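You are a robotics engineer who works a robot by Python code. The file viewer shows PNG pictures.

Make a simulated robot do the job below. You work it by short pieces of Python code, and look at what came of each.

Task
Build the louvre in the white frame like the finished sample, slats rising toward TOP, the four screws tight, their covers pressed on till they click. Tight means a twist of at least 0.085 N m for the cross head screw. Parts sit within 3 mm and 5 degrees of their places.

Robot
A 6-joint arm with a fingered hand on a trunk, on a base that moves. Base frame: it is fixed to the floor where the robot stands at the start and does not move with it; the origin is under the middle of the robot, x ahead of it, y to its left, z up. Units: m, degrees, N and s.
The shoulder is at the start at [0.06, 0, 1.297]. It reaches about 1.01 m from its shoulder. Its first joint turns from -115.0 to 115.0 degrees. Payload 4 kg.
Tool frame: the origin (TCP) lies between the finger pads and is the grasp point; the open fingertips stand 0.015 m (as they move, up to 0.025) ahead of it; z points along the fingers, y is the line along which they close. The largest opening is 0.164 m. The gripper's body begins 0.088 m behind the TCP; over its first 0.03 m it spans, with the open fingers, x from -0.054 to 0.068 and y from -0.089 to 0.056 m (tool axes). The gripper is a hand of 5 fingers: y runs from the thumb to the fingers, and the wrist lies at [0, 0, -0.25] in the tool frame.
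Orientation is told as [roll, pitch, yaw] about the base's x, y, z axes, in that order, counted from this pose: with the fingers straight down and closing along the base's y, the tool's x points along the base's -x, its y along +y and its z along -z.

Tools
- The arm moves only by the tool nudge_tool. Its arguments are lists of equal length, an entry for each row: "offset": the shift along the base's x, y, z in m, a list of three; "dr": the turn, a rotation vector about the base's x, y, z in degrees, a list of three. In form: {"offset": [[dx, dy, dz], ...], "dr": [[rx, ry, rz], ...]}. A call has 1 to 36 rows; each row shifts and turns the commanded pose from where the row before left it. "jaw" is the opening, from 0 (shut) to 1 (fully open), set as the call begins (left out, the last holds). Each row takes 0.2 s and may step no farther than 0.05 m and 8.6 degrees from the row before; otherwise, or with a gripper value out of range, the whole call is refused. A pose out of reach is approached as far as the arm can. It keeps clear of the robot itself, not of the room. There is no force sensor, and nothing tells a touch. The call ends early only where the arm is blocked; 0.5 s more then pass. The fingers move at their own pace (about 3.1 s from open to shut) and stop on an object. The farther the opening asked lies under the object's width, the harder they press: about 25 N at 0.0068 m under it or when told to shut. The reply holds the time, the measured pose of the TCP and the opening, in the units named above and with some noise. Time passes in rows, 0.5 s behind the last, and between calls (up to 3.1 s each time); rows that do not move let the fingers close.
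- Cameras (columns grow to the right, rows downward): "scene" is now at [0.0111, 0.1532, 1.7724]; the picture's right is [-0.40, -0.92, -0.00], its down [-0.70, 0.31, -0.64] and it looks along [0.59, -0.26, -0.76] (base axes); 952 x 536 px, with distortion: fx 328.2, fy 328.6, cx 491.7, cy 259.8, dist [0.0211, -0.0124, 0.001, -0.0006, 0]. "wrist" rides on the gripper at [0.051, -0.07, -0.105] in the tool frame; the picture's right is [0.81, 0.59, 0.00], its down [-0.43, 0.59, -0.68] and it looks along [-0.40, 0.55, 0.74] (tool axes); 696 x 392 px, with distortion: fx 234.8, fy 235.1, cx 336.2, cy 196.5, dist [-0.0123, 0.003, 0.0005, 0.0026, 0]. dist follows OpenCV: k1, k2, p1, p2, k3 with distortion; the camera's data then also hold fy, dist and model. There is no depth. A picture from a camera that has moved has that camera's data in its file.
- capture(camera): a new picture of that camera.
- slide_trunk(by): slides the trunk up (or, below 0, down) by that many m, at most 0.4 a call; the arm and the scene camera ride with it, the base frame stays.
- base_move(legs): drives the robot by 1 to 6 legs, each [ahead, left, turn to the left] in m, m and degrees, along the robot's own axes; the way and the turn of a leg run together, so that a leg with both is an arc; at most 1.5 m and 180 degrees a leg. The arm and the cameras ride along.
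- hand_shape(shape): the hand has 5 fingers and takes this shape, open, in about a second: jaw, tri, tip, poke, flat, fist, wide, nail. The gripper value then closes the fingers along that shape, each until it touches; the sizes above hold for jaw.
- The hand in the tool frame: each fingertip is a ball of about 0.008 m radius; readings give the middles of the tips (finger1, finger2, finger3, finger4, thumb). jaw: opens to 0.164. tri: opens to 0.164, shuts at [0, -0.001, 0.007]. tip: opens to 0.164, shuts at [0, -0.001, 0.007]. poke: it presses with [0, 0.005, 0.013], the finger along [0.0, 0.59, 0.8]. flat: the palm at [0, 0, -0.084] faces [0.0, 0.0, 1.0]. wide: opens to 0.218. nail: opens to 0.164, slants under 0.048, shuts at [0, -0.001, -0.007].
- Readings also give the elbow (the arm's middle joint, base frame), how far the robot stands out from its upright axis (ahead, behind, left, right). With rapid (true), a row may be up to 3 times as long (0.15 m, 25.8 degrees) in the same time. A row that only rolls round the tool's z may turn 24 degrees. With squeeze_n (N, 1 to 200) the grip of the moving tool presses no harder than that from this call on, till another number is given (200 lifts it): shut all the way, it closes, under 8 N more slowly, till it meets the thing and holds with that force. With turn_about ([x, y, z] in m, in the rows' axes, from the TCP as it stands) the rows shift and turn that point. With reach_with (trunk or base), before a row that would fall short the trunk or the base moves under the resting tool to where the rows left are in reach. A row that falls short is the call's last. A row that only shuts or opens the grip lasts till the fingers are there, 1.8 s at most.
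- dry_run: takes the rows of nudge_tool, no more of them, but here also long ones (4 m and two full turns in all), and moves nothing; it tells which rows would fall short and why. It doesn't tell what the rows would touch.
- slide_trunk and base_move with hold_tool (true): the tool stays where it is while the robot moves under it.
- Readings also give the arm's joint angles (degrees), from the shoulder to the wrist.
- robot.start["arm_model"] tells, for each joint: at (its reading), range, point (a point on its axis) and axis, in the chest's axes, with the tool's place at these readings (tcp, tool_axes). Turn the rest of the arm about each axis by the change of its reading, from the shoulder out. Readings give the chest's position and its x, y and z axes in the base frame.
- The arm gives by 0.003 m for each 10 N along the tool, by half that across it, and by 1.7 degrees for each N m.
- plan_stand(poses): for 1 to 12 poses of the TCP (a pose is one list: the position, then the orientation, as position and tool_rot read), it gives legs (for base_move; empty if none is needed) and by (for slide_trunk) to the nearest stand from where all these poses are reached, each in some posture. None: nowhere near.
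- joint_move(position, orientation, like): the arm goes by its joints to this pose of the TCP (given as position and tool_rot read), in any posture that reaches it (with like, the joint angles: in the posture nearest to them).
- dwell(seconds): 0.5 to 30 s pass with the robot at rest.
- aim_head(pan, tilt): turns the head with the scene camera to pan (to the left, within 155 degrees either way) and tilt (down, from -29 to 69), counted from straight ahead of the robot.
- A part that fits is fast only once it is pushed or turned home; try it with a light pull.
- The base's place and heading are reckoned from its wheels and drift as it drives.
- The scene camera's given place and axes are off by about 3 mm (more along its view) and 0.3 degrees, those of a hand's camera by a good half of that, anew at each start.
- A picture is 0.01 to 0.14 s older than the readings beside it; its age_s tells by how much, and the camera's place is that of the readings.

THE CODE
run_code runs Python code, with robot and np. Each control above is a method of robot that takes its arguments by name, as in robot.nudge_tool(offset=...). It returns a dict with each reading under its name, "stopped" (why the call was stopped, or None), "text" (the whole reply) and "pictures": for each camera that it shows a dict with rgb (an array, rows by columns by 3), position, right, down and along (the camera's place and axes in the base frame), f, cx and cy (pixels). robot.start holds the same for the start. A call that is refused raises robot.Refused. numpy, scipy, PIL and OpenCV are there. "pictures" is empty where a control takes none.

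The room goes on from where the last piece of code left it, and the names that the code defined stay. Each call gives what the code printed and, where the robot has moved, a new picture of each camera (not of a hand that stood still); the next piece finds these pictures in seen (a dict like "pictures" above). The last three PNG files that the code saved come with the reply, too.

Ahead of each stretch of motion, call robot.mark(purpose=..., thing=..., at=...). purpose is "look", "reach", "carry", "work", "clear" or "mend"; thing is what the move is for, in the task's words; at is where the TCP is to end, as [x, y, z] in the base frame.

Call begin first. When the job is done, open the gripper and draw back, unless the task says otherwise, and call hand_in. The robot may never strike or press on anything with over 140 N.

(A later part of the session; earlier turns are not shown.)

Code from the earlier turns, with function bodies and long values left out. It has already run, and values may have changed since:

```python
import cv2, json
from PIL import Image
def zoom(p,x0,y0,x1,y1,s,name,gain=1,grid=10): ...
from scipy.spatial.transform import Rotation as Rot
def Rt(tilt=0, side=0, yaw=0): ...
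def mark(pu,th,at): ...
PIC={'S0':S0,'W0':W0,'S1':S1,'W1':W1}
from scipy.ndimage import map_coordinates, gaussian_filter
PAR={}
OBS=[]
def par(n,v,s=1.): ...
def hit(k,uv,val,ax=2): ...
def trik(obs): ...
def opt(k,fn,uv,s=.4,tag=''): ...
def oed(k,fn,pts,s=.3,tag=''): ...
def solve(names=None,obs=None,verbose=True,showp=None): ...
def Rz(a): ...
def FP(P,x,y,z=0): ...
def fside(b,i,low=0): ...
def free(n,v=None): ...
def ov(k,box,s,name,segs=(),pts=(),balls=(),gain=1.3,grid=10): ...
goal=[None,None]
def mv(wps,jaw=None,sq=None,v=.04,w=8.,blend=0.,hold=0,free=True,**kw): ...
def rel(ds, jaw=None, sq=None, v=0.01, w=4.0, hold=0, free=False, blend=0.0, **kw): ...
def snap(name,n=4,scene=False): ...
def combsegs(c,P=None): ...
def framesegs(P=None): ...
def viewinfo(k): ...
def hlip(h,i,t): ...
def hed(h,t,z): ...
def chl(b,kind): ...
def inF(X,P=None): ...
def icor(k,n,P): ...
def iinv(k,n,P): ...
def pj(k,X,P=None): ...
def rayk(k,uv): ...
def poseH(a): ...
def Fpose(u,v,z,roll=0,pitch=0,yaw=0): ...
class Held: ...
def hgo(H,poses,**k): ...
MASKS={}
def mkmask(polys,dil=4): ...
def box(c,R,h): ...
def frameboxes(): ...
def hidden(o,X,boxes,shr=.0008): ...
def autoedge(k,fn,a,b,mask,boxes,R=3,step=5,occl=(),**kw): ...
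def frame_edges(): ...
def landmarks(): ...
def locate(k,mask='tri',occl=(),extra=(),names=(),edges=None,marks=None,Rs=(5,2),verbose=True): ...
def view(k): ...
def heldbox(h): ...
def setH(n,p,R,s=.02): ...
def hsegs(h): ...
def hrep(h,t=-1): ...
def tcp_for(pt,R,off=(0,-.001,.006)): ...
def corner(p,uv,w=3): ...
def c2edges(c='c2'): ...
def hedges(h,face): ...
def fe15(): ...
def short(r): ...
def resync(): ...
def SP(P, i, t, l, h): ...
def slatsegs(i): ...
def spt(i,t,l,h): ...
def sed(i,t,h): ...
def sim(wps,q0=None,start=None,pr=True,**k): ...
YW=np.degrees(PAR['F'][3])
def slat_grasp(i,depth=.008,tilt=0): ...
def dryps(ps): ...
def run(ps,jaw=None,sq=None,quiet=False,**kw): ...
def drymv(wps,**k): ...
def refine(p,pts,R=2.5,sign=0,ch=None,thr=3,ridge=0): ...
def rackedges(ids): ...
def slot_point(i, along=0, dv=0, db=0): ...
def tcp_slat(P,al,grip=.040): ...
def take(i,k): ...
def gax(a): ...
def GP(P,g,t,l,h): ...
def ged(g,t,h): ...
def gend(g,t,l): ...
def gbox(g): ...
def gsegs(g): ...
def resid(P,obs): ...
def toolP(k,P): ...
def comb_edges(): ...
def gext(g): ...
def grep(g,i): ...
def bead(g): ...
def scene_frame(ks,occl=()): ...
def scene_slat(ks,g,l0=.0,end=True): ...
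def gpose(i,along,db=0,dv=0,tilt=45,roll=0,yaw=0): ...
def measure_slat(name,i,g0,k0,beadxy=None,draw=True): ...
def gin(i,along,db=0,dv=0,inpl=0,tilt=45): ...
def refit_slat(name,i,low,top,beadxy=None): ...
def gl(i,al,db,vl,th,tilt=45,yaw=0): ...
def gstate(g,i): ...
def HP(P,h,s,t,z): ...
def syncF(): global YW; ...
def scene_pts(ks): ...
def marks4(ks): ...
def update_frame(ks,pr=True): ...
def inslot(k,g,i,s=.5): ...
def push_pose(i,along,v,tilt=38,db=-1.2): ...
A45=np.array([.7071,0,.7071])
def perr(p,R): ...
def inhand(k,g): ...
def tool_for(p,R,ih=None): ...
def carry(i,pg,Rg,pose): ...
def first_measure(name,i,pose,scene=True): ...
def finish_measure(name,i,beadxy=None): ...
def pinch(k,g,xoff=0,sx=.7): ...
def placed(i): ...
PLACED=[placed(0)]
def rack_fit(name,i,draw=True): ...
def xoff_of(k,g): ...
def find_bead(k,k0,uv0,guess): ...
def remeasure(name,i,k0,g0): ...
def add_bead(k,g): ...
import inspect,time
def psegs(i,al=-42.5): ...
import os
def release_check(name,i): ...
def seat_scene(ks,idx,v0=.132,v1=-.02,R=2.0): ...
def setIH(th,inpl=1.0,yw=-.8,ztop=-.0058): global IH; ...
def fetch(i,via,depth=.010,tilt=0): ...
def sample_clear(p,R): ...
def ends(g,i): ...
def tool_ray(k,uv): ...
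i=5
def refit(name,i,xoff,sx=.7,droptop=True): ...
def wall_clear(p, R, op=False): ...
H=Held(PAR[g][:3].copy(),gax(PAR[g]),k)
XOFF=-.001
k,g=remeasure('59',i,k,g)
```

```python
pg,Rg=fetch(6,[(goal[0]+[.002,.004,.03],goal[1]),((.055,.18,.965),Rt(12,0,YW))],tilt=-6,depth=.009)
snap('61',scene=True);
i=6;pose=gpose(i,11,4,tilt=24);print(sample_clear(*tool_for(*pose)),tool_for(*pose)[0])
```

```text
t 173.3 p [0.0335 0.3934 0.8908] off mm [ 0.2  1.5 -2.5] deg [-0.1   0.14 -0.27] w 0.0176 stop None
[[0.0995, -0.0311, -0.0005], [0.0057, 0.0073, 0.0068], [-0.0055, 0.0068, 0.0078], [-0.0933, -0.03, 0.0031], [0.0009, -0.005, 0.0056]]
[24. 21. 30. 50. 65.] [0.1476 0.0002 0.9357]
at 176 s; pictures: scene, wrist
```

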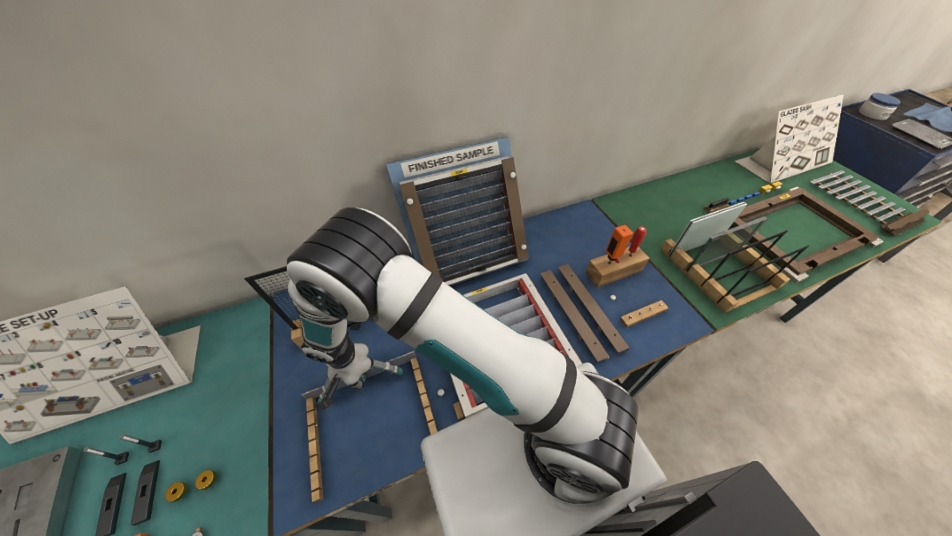

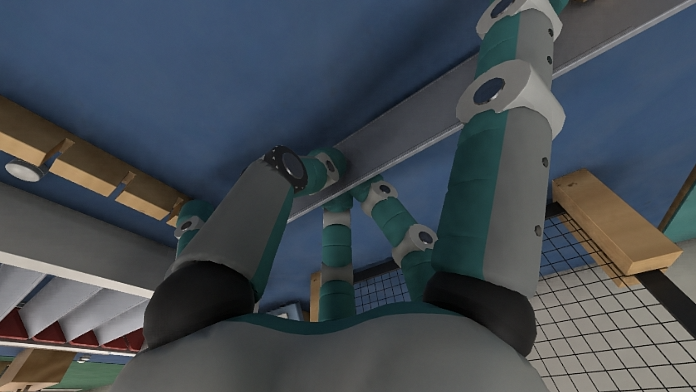

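```python
setIH(8,.5,-.5,ztop=-.0055);pose=gpose(i,11,3,tilt=24)
pi,Ri=tool_for(*pose);mark('carry','slat 7',pi-A45*.015)
wp=[(pg+[0,0,.028],Rg),(pg+[.002,-.005,.064],Rg),((.085,.22,.972),Rt(9,0,YW)),(pi+[-.004,.012,.024],Ri),(pi+[0,0,.008],Ri),(pi,Ri)]
mv(wp,v=[.014,.03,.045,.04,.012,.006],blend=.7,hold=2)
XOFF=0
k,g=first_measure('62',i,pose)
add_bead(k,g);finish_measure('62',i);XOFF=xoff_of(k,g);print(XOFF)
```

```text
t 179.7 p [0.1468 0.0001 0.9327] off mm [-0.9 -0.1 -0.9] deg [0.25 0.07 0.03] w 0.0004 stop None
g62 [136.4   1.3 898.4 -23.8 428.4  13. ] +- [ 0.6  1.   1.6 18.3 12.8  6.8]
W62 pinch -1.5/1.5
left end: along 7.1 across -0.5 v 147.6 ; right end: along 15.6 across 0.8 v -146.0 ; tilt 24.5 roll -1.37 yaw 0.98
[('pinch', 2), ('@so-1', 47), ('@si-1', 51), ('@hRtop', 6), ('@hRtop', 9), ('@hRtop', 9), ('@hRtop', 5), ('@hRtop', 7), ('@hRtop', 6), ('@hRtop', 6), ('@s1f', 2), ('@s2f', 2), ('@low', 25), ('@topfar', 33), ('hole', 2), ('hole', 2), ('fr', 22), ('fr', 12), ('sl', 10), ('sl', 8)] F [-0.0113  0.0011  0.895  -0.0042]
tool vs cmd [0.7 1.7 0.4] in hand [ 8.46 -1.37 -0.9 ] [ 0.6  4.7 -4.6]
bead at [627.9821  23.4907]
bead score 0.81 [629.8146  21.0982]
g62 [136.2   1.2 899.  -22.5 422.5  14. ] +- [ 0.5  0.9  1.4 13.4  7.8  4.9]
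W62 pinch -1.0/1.0 | W62 bead [0.3 1. ]
left end: along 7.5 across 0.2 v 147.5 ; right end: along 15.9 across 1.1 v -146.1 ; tilt 24.2 roll -1.29 yaw 1.04
[('pinch', 2), ('bead', 2), ('@so-1', 47), ('@si-1', 51), ('@hRtop', 6), ('@hRtop', 9), ('@hRtop', 9), ('@hRtop', 5), ('@hRtop', 7), ('@hRtop', 6), ('@hRtop', 6), ('@s1f', 2), ('@s2f', 2), ('@low', 24), ('@topfar', 32), ('hole', 2), ('hole', 2), ('fr', 22), ('fr', 12), ('sl', 10), ('sl', 8)] F [-0.0113  0.0011  0.895  -0.0042]
tool vs cmd [0.6 1.6 0.2] in hand [ 8.13 -1.3  -0.98] [ 0.6  4.2 -5.3]
bead at [630.1631  22.0639]
2.876526388276666e-05
at 180 s; pictures: scene, wrist, a.png, b.png
```

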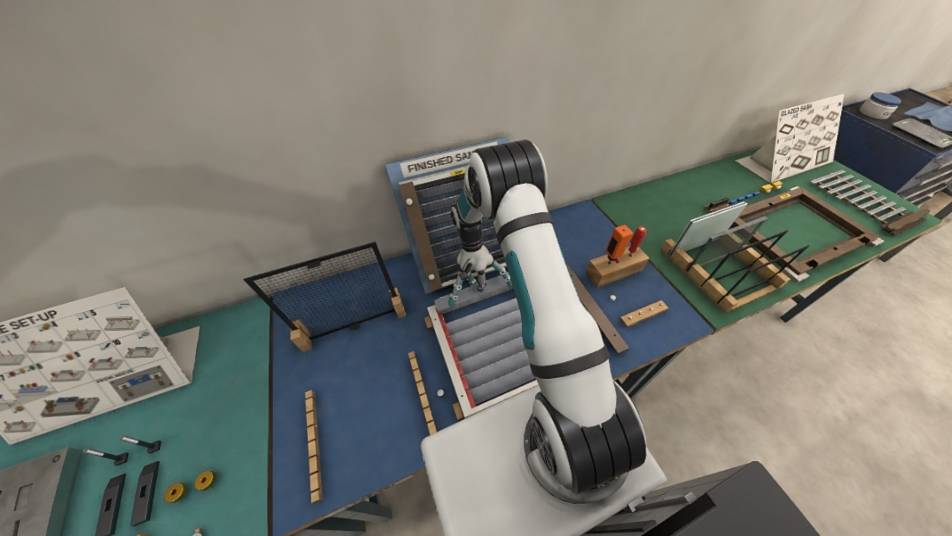

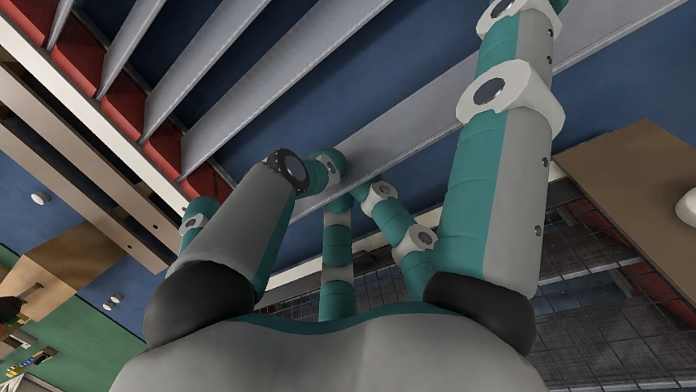

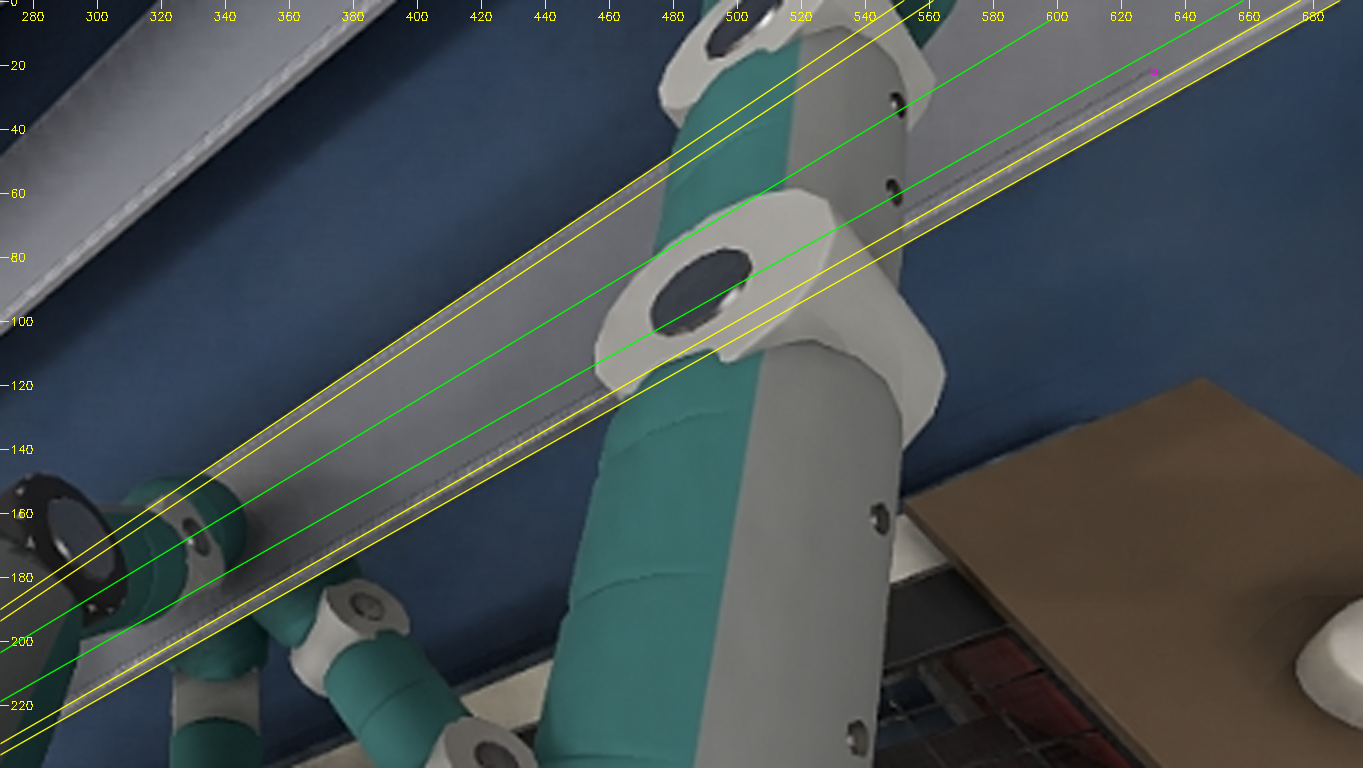

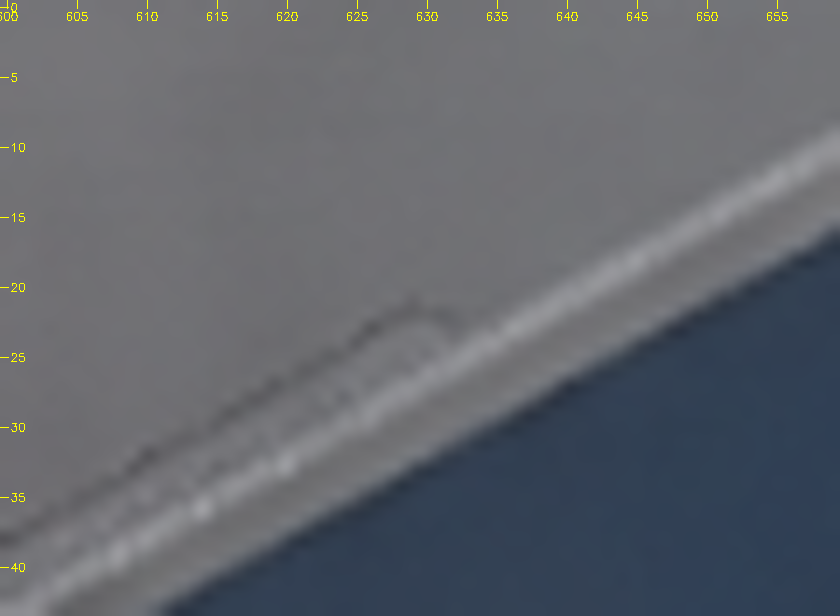

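```python
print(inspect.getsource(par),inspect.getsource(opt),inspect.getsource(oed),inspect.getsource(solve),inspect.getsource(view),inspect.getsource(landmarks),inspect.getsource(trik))
par('seat',np.array([0.,0.]),np.array([.002,.002]))
def seat_edge(i,top):
    def f(P):
        al,db=(0+P['seat'][0]*1e3,-2.0+P['seat'][1]*1e3) if top else (-41.8+P['seat'][0]*1e3,.9+P['seat'][1]*1e3)
        return tuple(FP(P,(-115.3+42*i+3+.7071*(al-db))*1e-3,v,(-4.7+.7071*(al+db))*1e-3) for v in(-.13,.13))
    return f
ov('W62',(0,0,420,260),3,'a.png',segs=[seat_edge(j,t)(PAR) for j in range(6) for t in(0,1)]+[e[1:3]+((255,0,0),) for e in comb_edges()],gain=1.1,grid=20)
zoom(PIC['S62'],420,260,530,330,11,'c.png',gain=1.1)
```

```text
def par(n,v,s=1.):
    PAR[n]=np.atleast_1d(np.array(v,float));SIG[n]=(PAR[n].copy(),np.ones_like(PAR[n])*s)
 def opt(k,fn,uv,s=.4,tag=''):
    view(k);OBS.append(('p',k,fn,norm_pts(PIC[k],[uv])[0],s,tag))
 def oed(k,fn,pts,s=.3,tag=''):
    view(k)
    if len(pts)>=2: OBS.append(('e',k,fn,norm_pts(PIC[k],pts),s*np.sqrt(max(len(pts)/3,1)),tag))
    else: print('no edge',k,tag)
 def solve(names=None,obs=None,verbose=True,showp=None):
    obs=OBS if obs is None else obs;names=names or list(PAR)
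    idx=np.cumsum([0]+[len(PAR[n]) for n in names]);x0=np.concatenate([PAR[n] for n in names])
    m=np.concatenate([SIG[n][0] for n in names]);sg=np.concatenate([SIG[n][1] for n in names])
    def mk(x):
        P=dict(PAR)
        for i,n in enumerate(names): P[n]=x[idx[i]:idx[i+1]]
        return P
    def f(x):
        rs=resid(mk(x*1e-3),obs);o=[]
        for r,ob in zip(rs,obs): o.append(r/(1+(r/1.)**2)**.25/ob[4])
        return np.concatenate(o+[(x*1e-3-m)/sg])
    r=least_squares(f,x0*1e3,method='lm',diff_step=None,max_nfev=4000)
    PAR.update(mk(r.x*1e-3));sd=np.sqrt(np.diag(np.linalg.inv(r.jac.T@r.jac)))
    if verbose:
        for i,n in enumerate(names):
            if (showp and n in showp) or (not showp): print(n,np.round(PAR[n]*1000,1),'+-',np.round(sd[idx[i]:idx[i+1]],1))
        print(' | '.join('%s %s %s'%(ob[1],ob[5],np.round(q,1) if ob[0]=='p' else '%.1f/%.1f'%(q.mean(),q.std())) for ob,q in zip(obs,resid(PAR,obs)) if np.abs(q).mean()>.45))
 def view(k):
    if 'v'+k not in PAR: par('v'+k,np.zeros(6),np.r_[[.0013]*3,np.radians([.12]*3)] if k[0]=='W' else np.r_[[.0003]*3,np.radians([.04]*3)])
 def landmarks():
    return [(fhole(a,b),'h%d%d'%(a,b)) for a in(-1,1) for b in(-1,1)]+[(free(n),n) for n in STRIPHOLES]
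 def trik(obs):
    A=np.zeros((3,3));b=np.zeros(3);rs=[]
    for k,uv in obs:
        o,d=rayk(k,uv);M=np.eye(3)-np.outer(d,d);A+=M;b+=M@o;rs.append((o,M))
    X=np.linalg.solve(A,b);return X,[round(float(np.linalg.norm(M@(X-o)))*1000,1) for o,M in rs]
at 180 s; pictures: a.png, c.png
```

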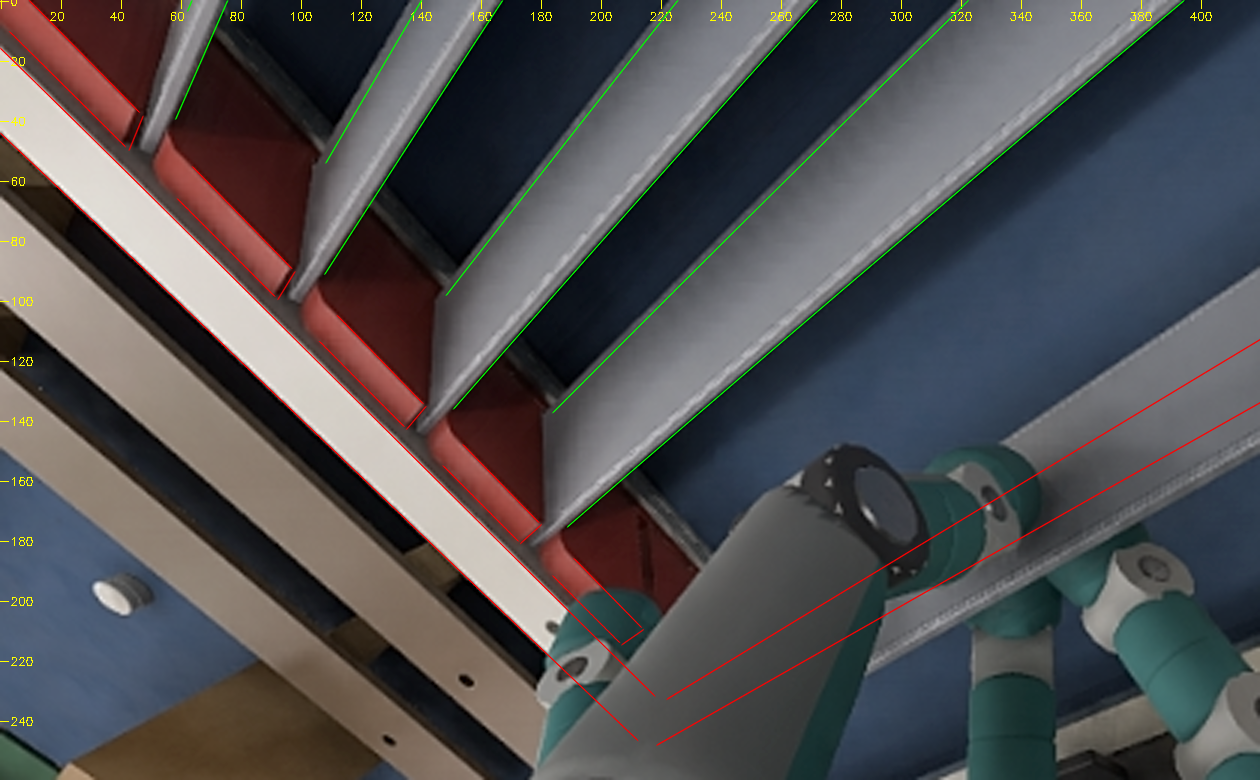

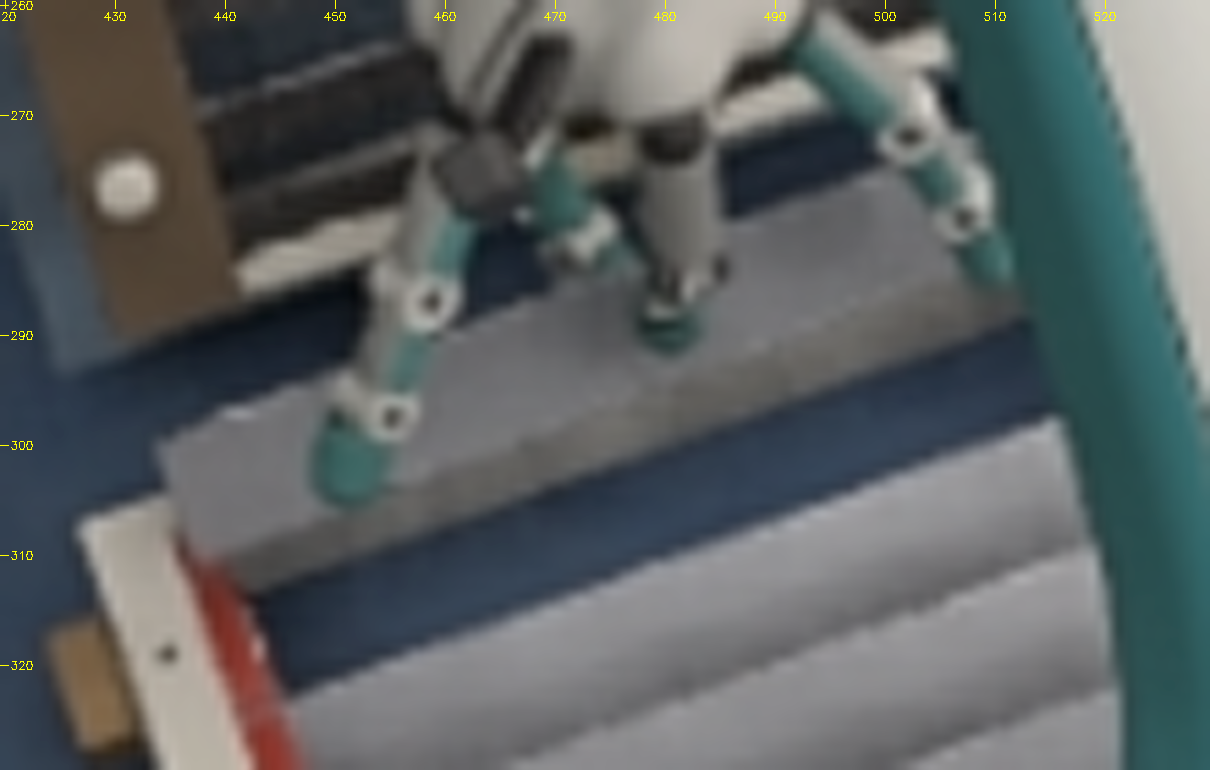

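```python
def tile(items,name,r=14,s=10,cols=4,gain=1.2):
    ims=[]
    for kk,(x,y) in items:
        img=PIC[kk]['rgb'];Hh,Ww=img.shape[:2];x0=int(np.clip(round(x)-r,0,Ww-2*r));y0=int(np.clip(round(y)-r,0,Hh-2*r))
        zoom(PIC[kk],x0,y0,x0+2*r,y0+2*r,s,'_t.png',gain,5);c=np.array(Image.open('_t.png'));cv2.putText(c,kk,(c.shape[1]-50,c.shape[0]-6),0,.5,(0,255,0),1)
        cv2.circle(c,(int((x-x0+.5)*s),int((y-y0+.5)*s)),3,(255,0,255),1);ims.append(c)
    os.remove('_t.png')
    while len(ims)%cols: ims.append(np.zeros_like(ims[0]))
    Image.fromarray(np.vstack([np.hstack(ims[j:j+cols]) for j in range(0,len(ims),cols)])).save(name)
X1,e=trik([('W56',(596.5,224.5)),('W62',(551.5,156.5))]);print(X1,e)
X2=hit('W62',(646,117.5),X1[2],2);print(X2)
tile([(kk,pj(kk,X)[0]) for X in(X1,) for kk in('W50','W56','W57','W58','W60','W62')]+[(kk,pj(kk,X2)[0]) for kk in('W62','W56')],'a.png',s=11)
```

```text
[0.1434 0.0721 1.0018] [0.4, 0.4]
[0.144  0.0864 1.0018]
at 180 s; pictures: a.png
```

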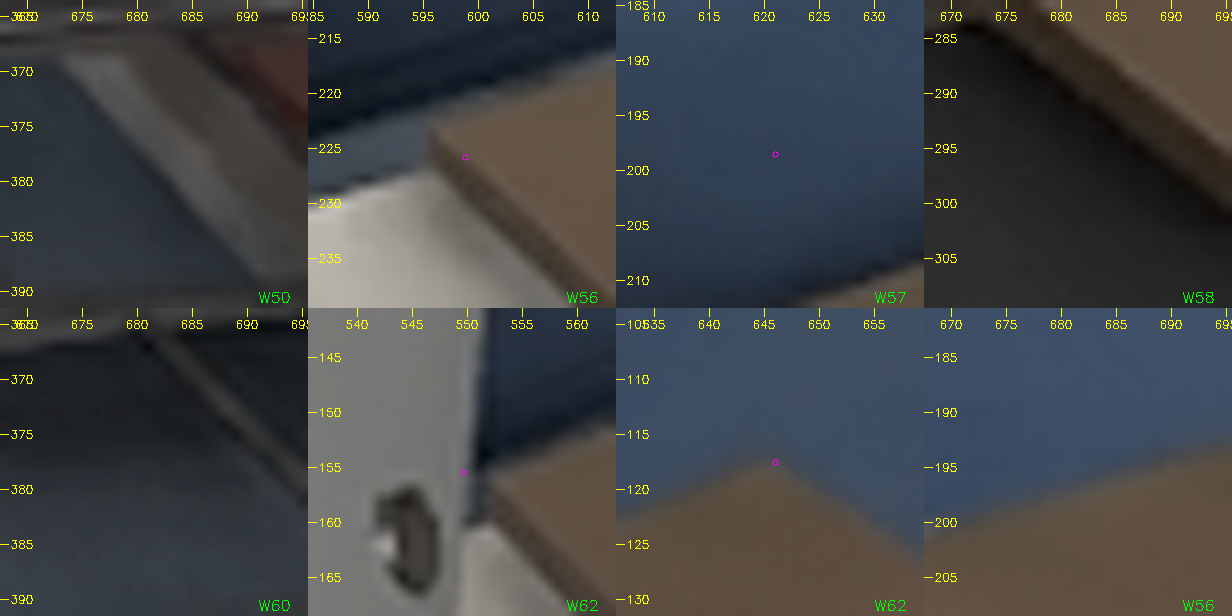

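```python
tile([('W50',(650,297)),('W56',(595.8,223.2)),('W57',(599,222)),('W58',(641,251)),('W60',(677,264)),('W62',(551.3,156.3)),('W59',(677,264)),('W51',(680,325))],'a.png',r=12,s=13)
```

```text
at 180 s; pictures: a.png
```

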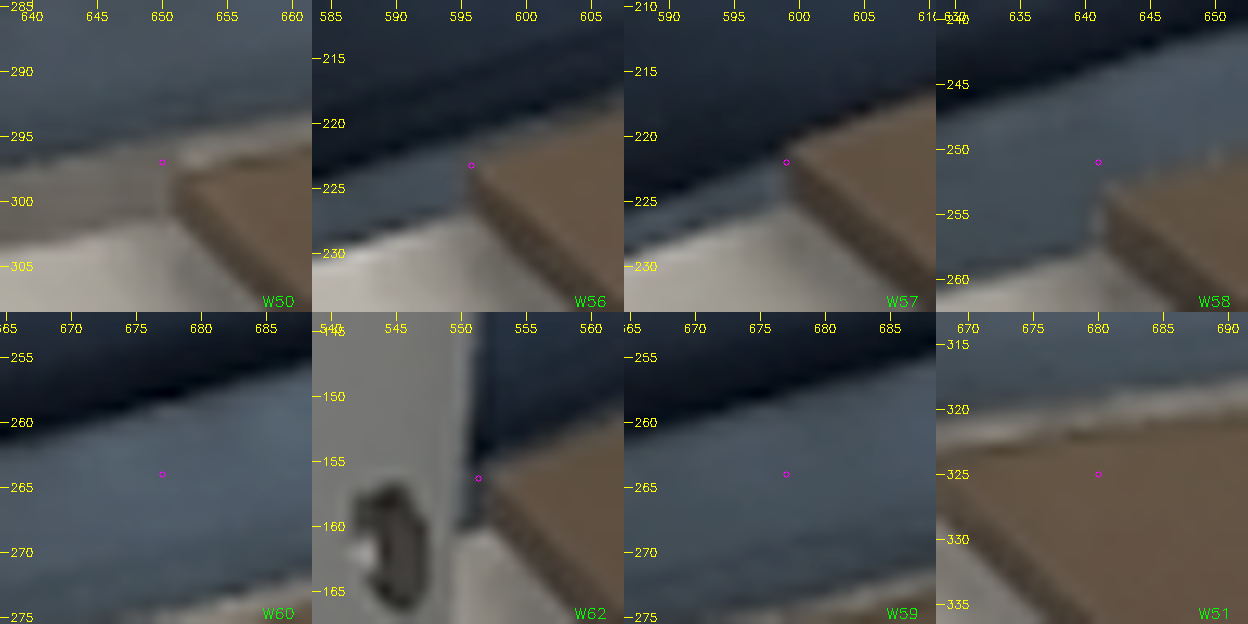

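```python
cobs=[('W50',(650.8,297.9)),('W56',(595.7,223.0)),('W57',(599.1,221.5)),('W58',(641.6,253.7))]
X1,e=trik(cobs);print(X1,e,pj('W62',X1))
par('sc1',X1,.01)
for kk,uv in cobs+[('W62',(551.4,156.2))]:
    OBS[:]=[o for o in OBS if not(o[1]==kk and o[5]=='sc1')];opt(kk,free('sc1'),uv,.4,'sc1')
def add_seats(kk,n,mask='sl'):
    OBS[:]=[o for o in OBS if not(o[1]==kk and o[5]=='seat')]
    for j in range(max(0,n-3),n):
        for t in(0,1):
            fn=seat_edge(j,t);a,b=fn(PAR);q=autoedge(kk,fn,a,b,MASKS[mask],[],2,step=6)
            if len(q)>6: oed(kk,fn,q,.4,'seat')
for kk,n in[('W50',4),('W56',5),('W57',5),('W58',5),('W62',6)]: add_seats(kk,n)
ks=['W50','W56','W57','W58','W62']
obs=[o for o in OBS if o[1] in ks and o[5] not in('pinch','bead','@low','@topfar')]
solve(['v'+a for a in ks]+['sc1','seat'],obs,showp=['sc1','seat','vW62'])
refit('62',i,0,droptop=False)
p,R=viewinfo(k);print('tool vs cmd',np.round((p-PIC[k]['cmd'][0])*1e3,1),np.round(Rot.from_matrix(R@PIC[k]['cmd'][1].T).as_rotvec(degrees=True),2))
ov('S62',(420,260,530,330),11,'c.png',segs=gsegs(g),gain=1.1)
```

```text
[0.207  0.1061 0.9037] [0.2, 0.1, 0.0, 0.2] [[546.8666 157.149 ]]
vW62 [ 1.4  0.2  0.8 -1.1 -1.  -0.7] +- [0.3 0.2 0.2 1.  1.  0.6]
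sc1 [205.9 105.8 905.3] +- [0.8 0.4 1.1]
seat [-0.2 -0.1] +- [0.2 0.1]
W50 @hLtop -0.8/0.1 | W50 @h-1-1 [-0.4  0.6] | W56 @h-1-1 [-0.3  0.7] | W58 @si1 0.6/0.2 | W58 @hLtop -0.9/0.1 | W58 @h-1-1 [-0.3  0.6] | W50 seat 0.7/0.1 | W50 seat -0.7/0.1 | W50 seat 0.8/0.2 | W50 seat -0.9/0.1 | W56 seat -0.8/0.0 | W56 seat 0.7/0.1 | W56 seat -0.9/0.1 | W56 seat 0.7/0.2 | W56 seat -0.6/0.1 | W57 seat -0.7/0.1 | W57 seat 0.7/0.1 | W57 seat -0.9/0.1 | W57 seat 0.7/0.2 | W57 seat -0.6/0.1 | W58 seat -0.7/0.1 | W58 seat 0.7/0.1 | W58 seat -0.8/0.1 | W58 seat 0.8/0.3 | W58 seat -0.6/0.1 | W62 seat -1.4/0.1
g62 [136.3  -0.3 898.7 -28.  418.8  12. ] +- [ 0.3  0.5  0.9 11.4  6.6  4.1]
W62 bead [0.4 0.9] | W62 seat -1.4/0.1 | W62 pinch -0.2/0.6
left end: along 6.9 across -0.8 v 145.9 ; right end: along 16.1 across 1.6 v -147.7 ; tilt 24.0 roll -1.60 yaw 0.92
in hand [ 7.9  -1.5  -0.83] [ 0.4  3.7 -6.1] xoff 0.29
tool vs cmd [ 0.8  0.4 -0.9] [0.16 0.07 0.3 ]
at 180 s; pictures: c.png
```

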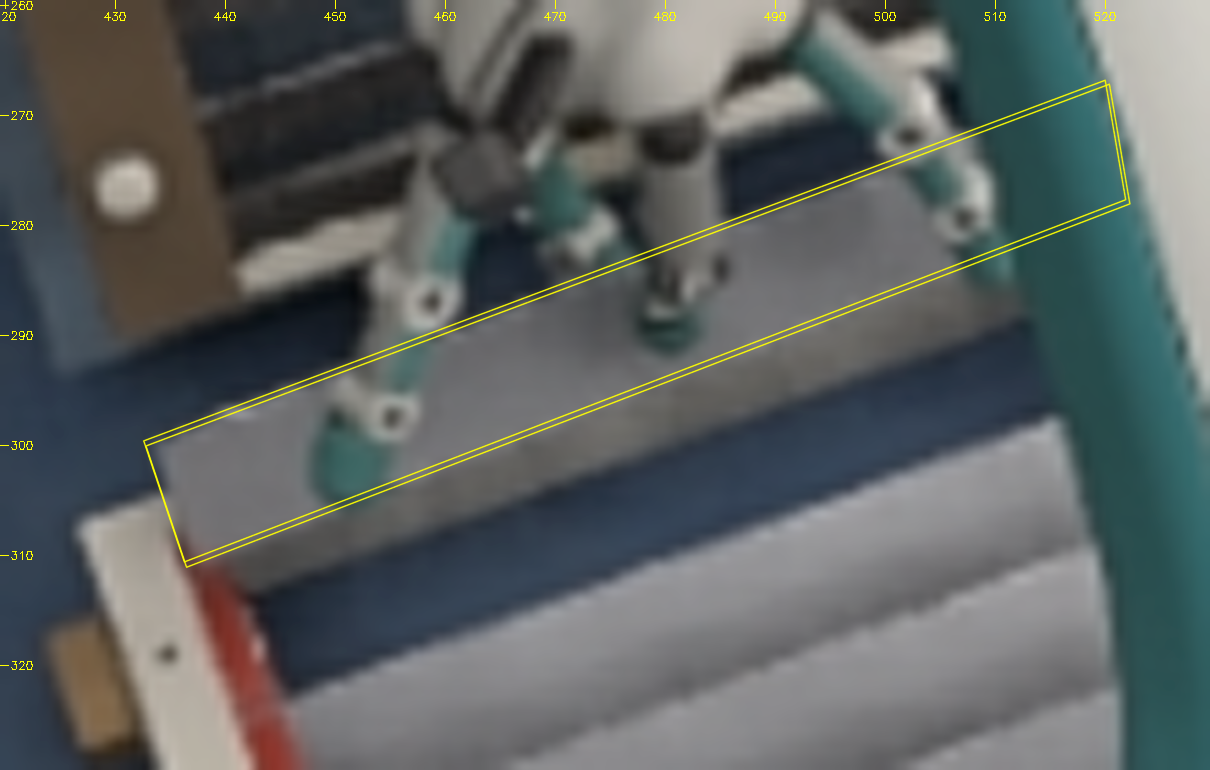

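```python
ims=[]
for n in['39','45','51','57','56','62']:
    ks='S'+n;gg='g'+n;uv=pj(ks,GP(PAR,gg,-1,1,.5))[0];x,y=int(uv[0]),int(uv[1])
    ov(ks,(x-10,y-12,x+10,y+12),20,'_t.png',segs=[gend(gg,-1,1)(PAR)+((255,255,0),),fside(1,0)(PAR)+((0,255,0),),fside(1,1)(PAR)+((0,255,0),)],gain=1.,grid=5);c=np.array(Image.open('_t.png'));cv2.putText(c,n+' v%.1f'%ends(gg,0)[0,2],(250,470),0,.6,(0,255,0),1);ims.append(c)
os.remove('_t.png');Image.fromarray(np.vstack([np.hstack(ims[:3]),np.hstack(ims[3:])])).save('a.png')
```

```text
at 180 s; pictures: a.png
```

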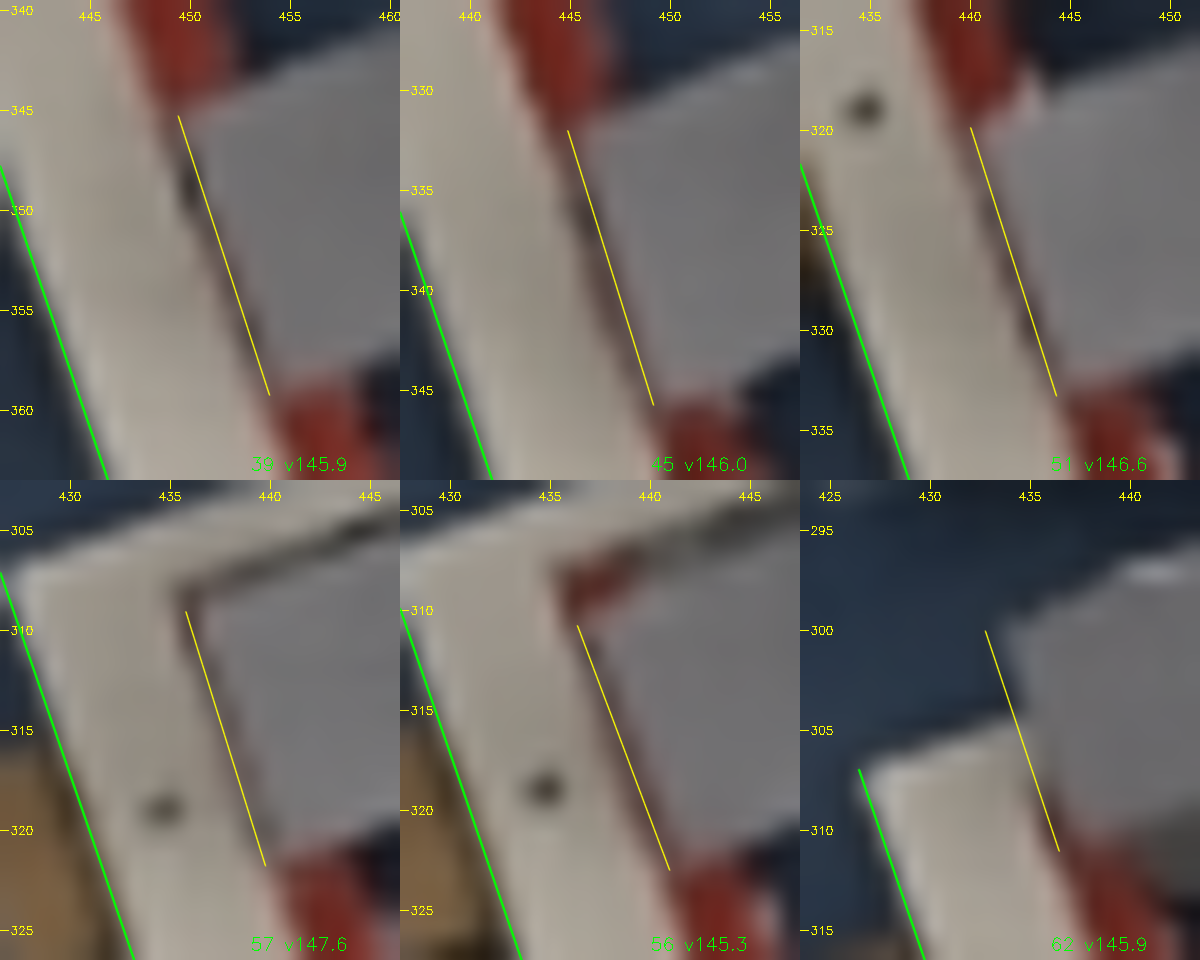

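```python
XOFF=.0002
def sc1_obs(kk):
    # template from W62 around the sample's corner
    uv=pj(kk,PAR['sc1'])[0];ref=np.array([551.4,156.2]);g0=PIC['W62']['rgb'].astype(np.float32);g1=PIC[kk]['rgb'].astype(np.float32)
    ys,xs=np.mgrid[-6:9,1:12];T0=np.stack([map_coordinates(g0[...,c],[ref[1]+ys,ref[0]+xs],order=1) for c in range(3)],-1);T0-=T0.mean();T0/=np.linalg.norm(T0);best=(-1,None)
    for dx in np.arange(-6,6.1,.25):
        for dy in np.arange(-6,6.1,.25):
            A=np.stack([map_coordinates(g1[...,c],[uv[1]+dy+ys,uv[0]+dx+xs],order=1) for c in range(3)],-1);A-=A.mean();s=(A*T0).sum()/np.linalg.norm(A)
            if s>best[0]: best=(s,uv+[dx,dy])
    print('corner',best);return best
H=Held(PAR[g][:3].copy(),gax(PAR[g]),k);print(sample_clear(*H.tool(*gpose(i,9,-.8,tilt=25.5))))
hgo(H,[gpose(i,10.5,0,.3,tilt=25),gpose(i,9,-.8,.3,tilt=25.5)],v=.002,w=1.,hold=2)
k,g=remeasure('63',i,k,g);s_,uv=sc1_obs(k)
```

```text
[18. 14. 23. 42. 54.]
t 181.9 p [0.1454 0.0001 0.9292] off mm [-2.6 -0.6  0.1] deg [-0.27  0.   -0.12] w 0.0004 stop None
bead score 0.85 [631.0067  20.4655]
g63 [134.6   2.5 896.1   6.5 453.3   1. ] +- [0.4 0.8 0.9 9.8 6.  3.6]
W63 bead [0.4 0.8]
left end: along 8.6 across 1.0 v 148.9 ; right end: along 8.3 across -1.4 v -144.9 ; tilt 26.0 roll 0.37 yaw 0.28
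[('pinch', 2), ('bead', 2), ('@so-1', 47), ('@si-1', 48), ('@hRtop', 9), ('@hRtop', 10), ('@hRtop', 7), ('@hRtop', 8), ('@hRtop', 6), ('@hRtop', 7), ('@hRtop', 4), ('@hRtop', 6), ('@s1f', 2), ('@s2f', 2), ('@low', 24), ('@topfar', 40), ('hole', 2), ('hole', 2), ('fr', 22), ('fr', 12), ('sl', 12), ('sl', 6)] F [-0.0113  0.0011  0.895  -0.004 ]
tool vs cmd [-0.2  2.3 -0.6] in hand [ 8.41 -1.09 -1.41] [ 0.1  4.3 -5.9]
bead at [631.3582  21.2244]
corner (np.float32(0.9805777), array([553.5102, 157.4048]))
at 182 s; pictures: scene, wrist, a.png, b.png
```

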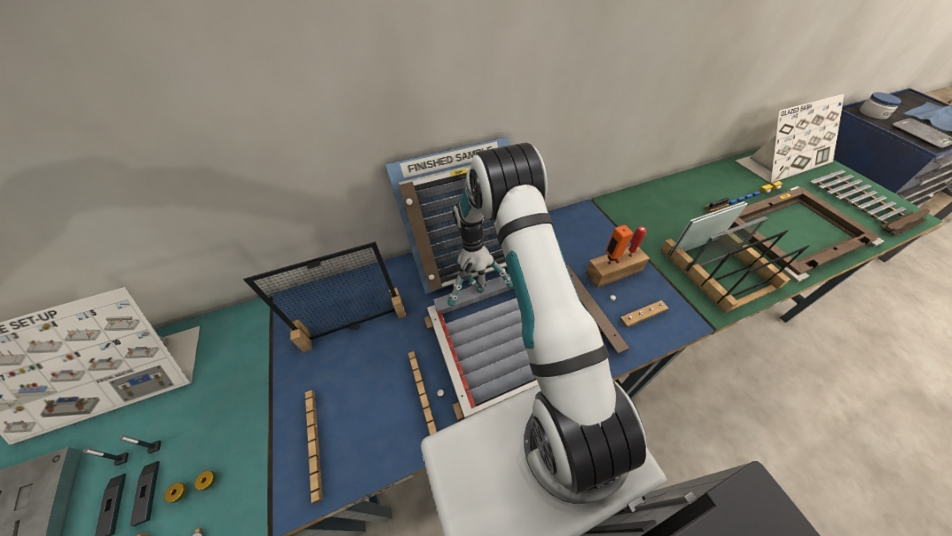

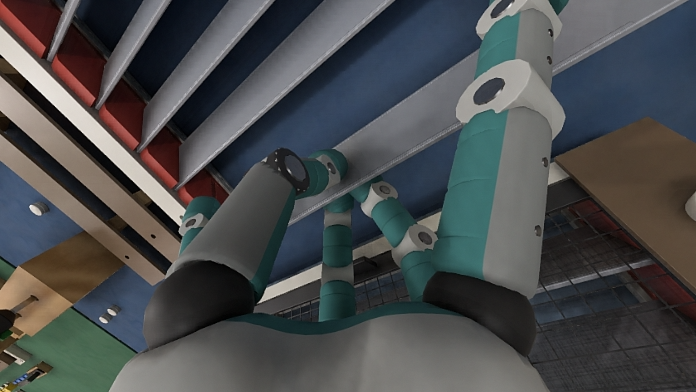

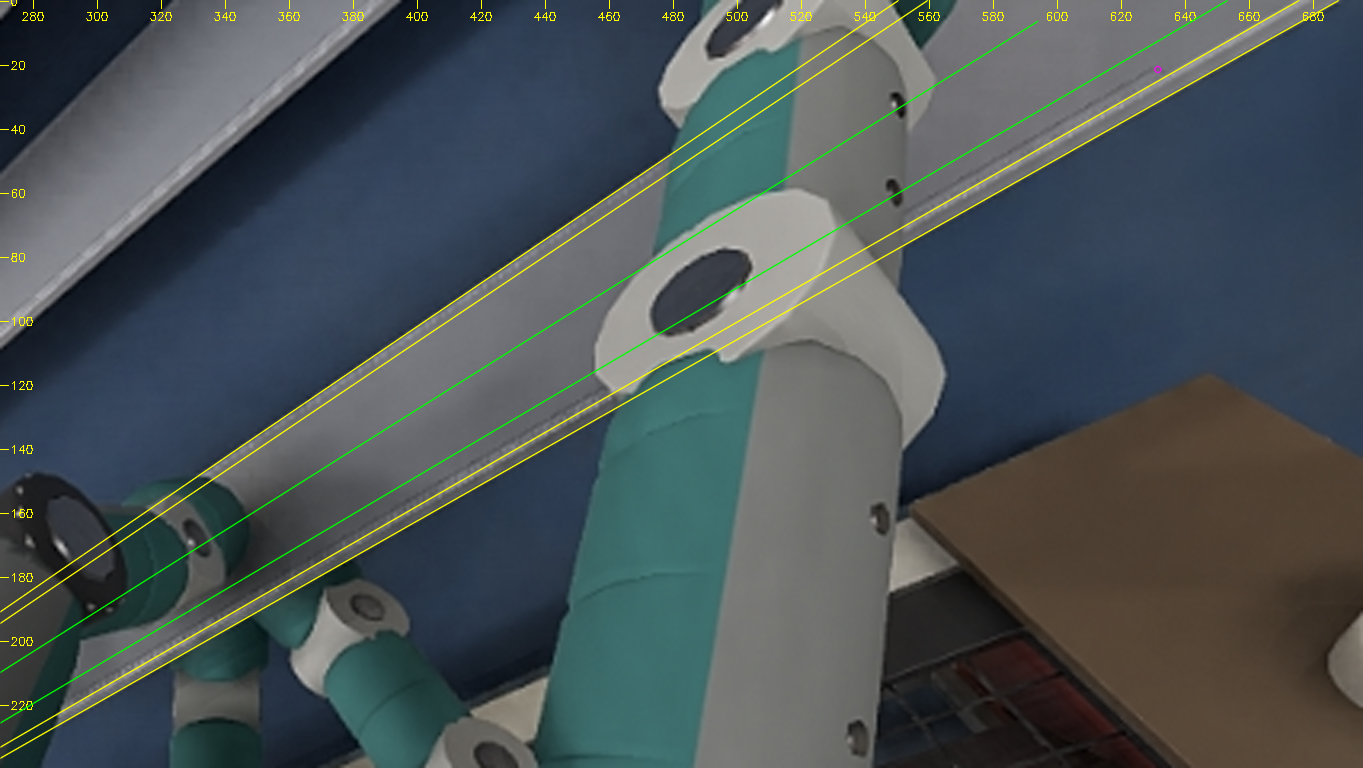

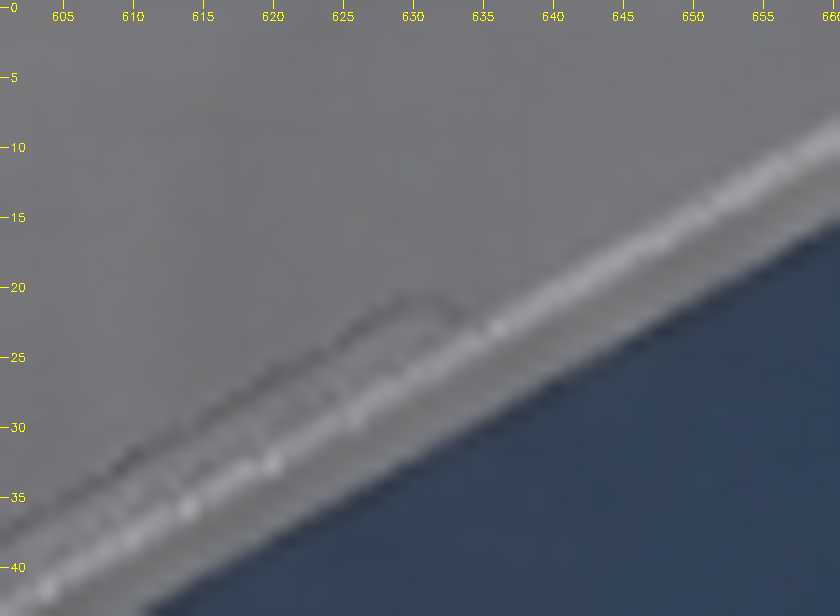

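```python
def refit6(name):
    kk='W'+name;s_,uv=sc1_obs(kk);OBS[:]=[o for o in OBS if not(o[1]==kk and o[5]=='sc1')]
    if s_>.9: opt(kk,free('sc1'),uv,.4,'sc1')
    solve(['v'+kk],[o for o in OBS if o[1]==kk and o[5] not in('pinch','bead','@low','@topfar')],verbose=False)
    add_seats(kk,6);refit(name,6,XOFF,droptop=False)
    p,R=viewinfo(kk);print('tool vs cmd',np.round((p-PIC[kk]['cmd'][0])*1e3,1),np.round(Rot.from_matrix(R@PIC[kk]['cmd'][1].T).as_rotvec(degrees=True),2))
refit6('63')
ims=[]
for n in['62','63']:
    ks='S'+n;gg='g'+n;uv=pj(ks,GP(PAR,gg,-1,1,.5))[0];x,y=int(uv[0]),int(uv[1])
    ov(ks,(x-10,y-12,x+10,y+12),20,'_t.png',segs=[gend(gg,-1,1)(PAR)+((255,255,0),),fside(1,0)(PAR)+((0,255,0),),fside(1,1)(PAR)+((0,255,0),)],gain=1.,grid=5);c=np.array(Image.open('_t.png'));cv2.putText(c,n+' v%.1f'%ends(gg,0)[0,2],(250,470),0,.6,(0,255,0),1);ims.append(c)
os.remove('_t.png');Image.fromarray(np.hstack(ims)).save('a.png')
```

```text
corner (np.float32(0.9805777), array([553.5102, 157.4048]))
g63 [134.9   0.9 895.2   7.5 449.2   2.4] +- [ 0.2  0.5  0.7 10.7  6.1  3.7]
W63 bead [0.4 0.7] | W63 seat -1.1/0.1 | W63 seat 1.1/0.4 | W63 seat -0.7/0.2 | W63 seat 0.6/0.3 | W63 seat -1.0/0.1
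left end: along 8.2 across 0.4 v 147.3 ; right end: along 7.9 across -2.5 v -146.4 ; tilt 25.7 roll 0.43 yaw 0.36
in hand [ 8.3  -0.97 -1.51] [-0.3  4.2 -6.1] xoff 0.60
tool vs cmd [ 0.   1.  -1.7] [-0.15 -0.09  0.22]
at 182 s; pictures: a.png
```

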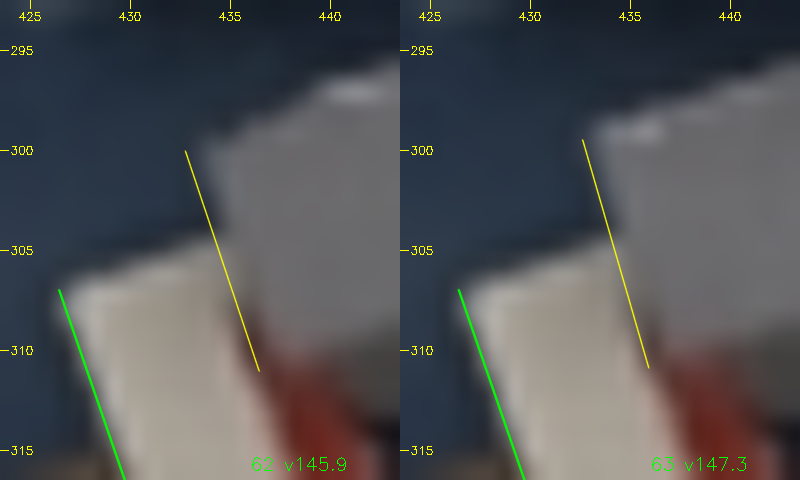

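```python
H=Held(PAR[g][:3].copy(),gax(PAR[g]),k)
mark('work','slat 7',H.tool(*gin(i,-5.5,-1.6,tilt=27))[0]);print(sample_clear(*H.tool(*gin(i,-5.5,-1.6,tilt=27))))
hgo(H,[gin(i,5,-1.7,.2,tilt=26),gin(i,-1,-1.9,.2,tilt=26.5),gin(i,-5.5,-1.7,.2,tilt=27)],v=[.002,.003,.003],w=.5,hold=1)
k,g=remeasure('64',i,k,g);refit6('64');os.remove('b.png');zoom(PIC['S64'],420,260,530,330,11,'c.png',gain=1.1)
```

```text
[20. 15. 23. 41. 52.]
t 183.8 p [0.1384 0.0001 0.9188] off mm [-0.4 -1.1  0.8] deg [ 0.38  0.07 -0.22] w 0.0004 stop None
bead score 0.47 [636.087   26.6415]
g64 [125.2   1.2 887.7 -34.8 582.  -17.6] +- [ 0.6  0.9  1.6 17.6 15.8  6.3]
W64 pinch -2.3/2.3 | W64 @hRtop -0.6/0.7 | S64 sl 0.2/0.5
left end: along -6.3 across -4.5 v 147.4 ; right end: along -1.9 across 5.5 v -146.1 ; tilt 33.3 roll -1.99 yaw -0.78
[('pinch', 2), ('@so-1', 47), ('@si-1', 49), ('@hRtop', 6), ('@hRtop', 10), ('@hRtop', 8), ('@hRtop', 8), ('@hRtop', 4), ('@hRtop', 7), ('@hRtop', 6), ('@hRtop', 6), ('@s1f', 2), ('@s2f', 2), ('@low', 24), ('@topfar', 42), ('hole', 2), ('hole', 2), ('fr', 22), ('fr', 12), ('sl', 12), ('sl', 6)] F [-0.0113  0.0011  0.8949 -0.0041]
tool vs cmd [-0.2  2.  -0.5] in hand [14.5  -2.84  0.14] [ 0.3  7.9 -6.3]
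bead at [621.1744  36.6685]
corner (np.float32(0.82567006), array([569.9119, 172.612 ]))
g64 [125.7   0.9 886.8 -35.8 590.6 -18.3] +- [ 0.4  0.8  1.5 17.5 13.7  5.9]
W64 @hRtop -0.6/0.7 | S64 sl 0.2/0.5 | W64 seat 0.5/0.4 | W64 seat -1.1/0.1 | W64 seat -1.2/0.1 | W64 pinch -3.2/3.2
left end: along -6.6 across -5.8 v 147.2 ; right end: along -2.1 across 4.6 v -146.3 ; tilt 33.8 roll -2.05 yaw -0.82
in hand [15.02 -2.88  0.2 ] [ 0.2  8.7 -5.4] xoff 0.20
tool vs cmd [ 0.3  1.8 -0.6] [0.17 0.   0.07]
at 184 s; pictures: scene, wrist, a.png, c.png
```

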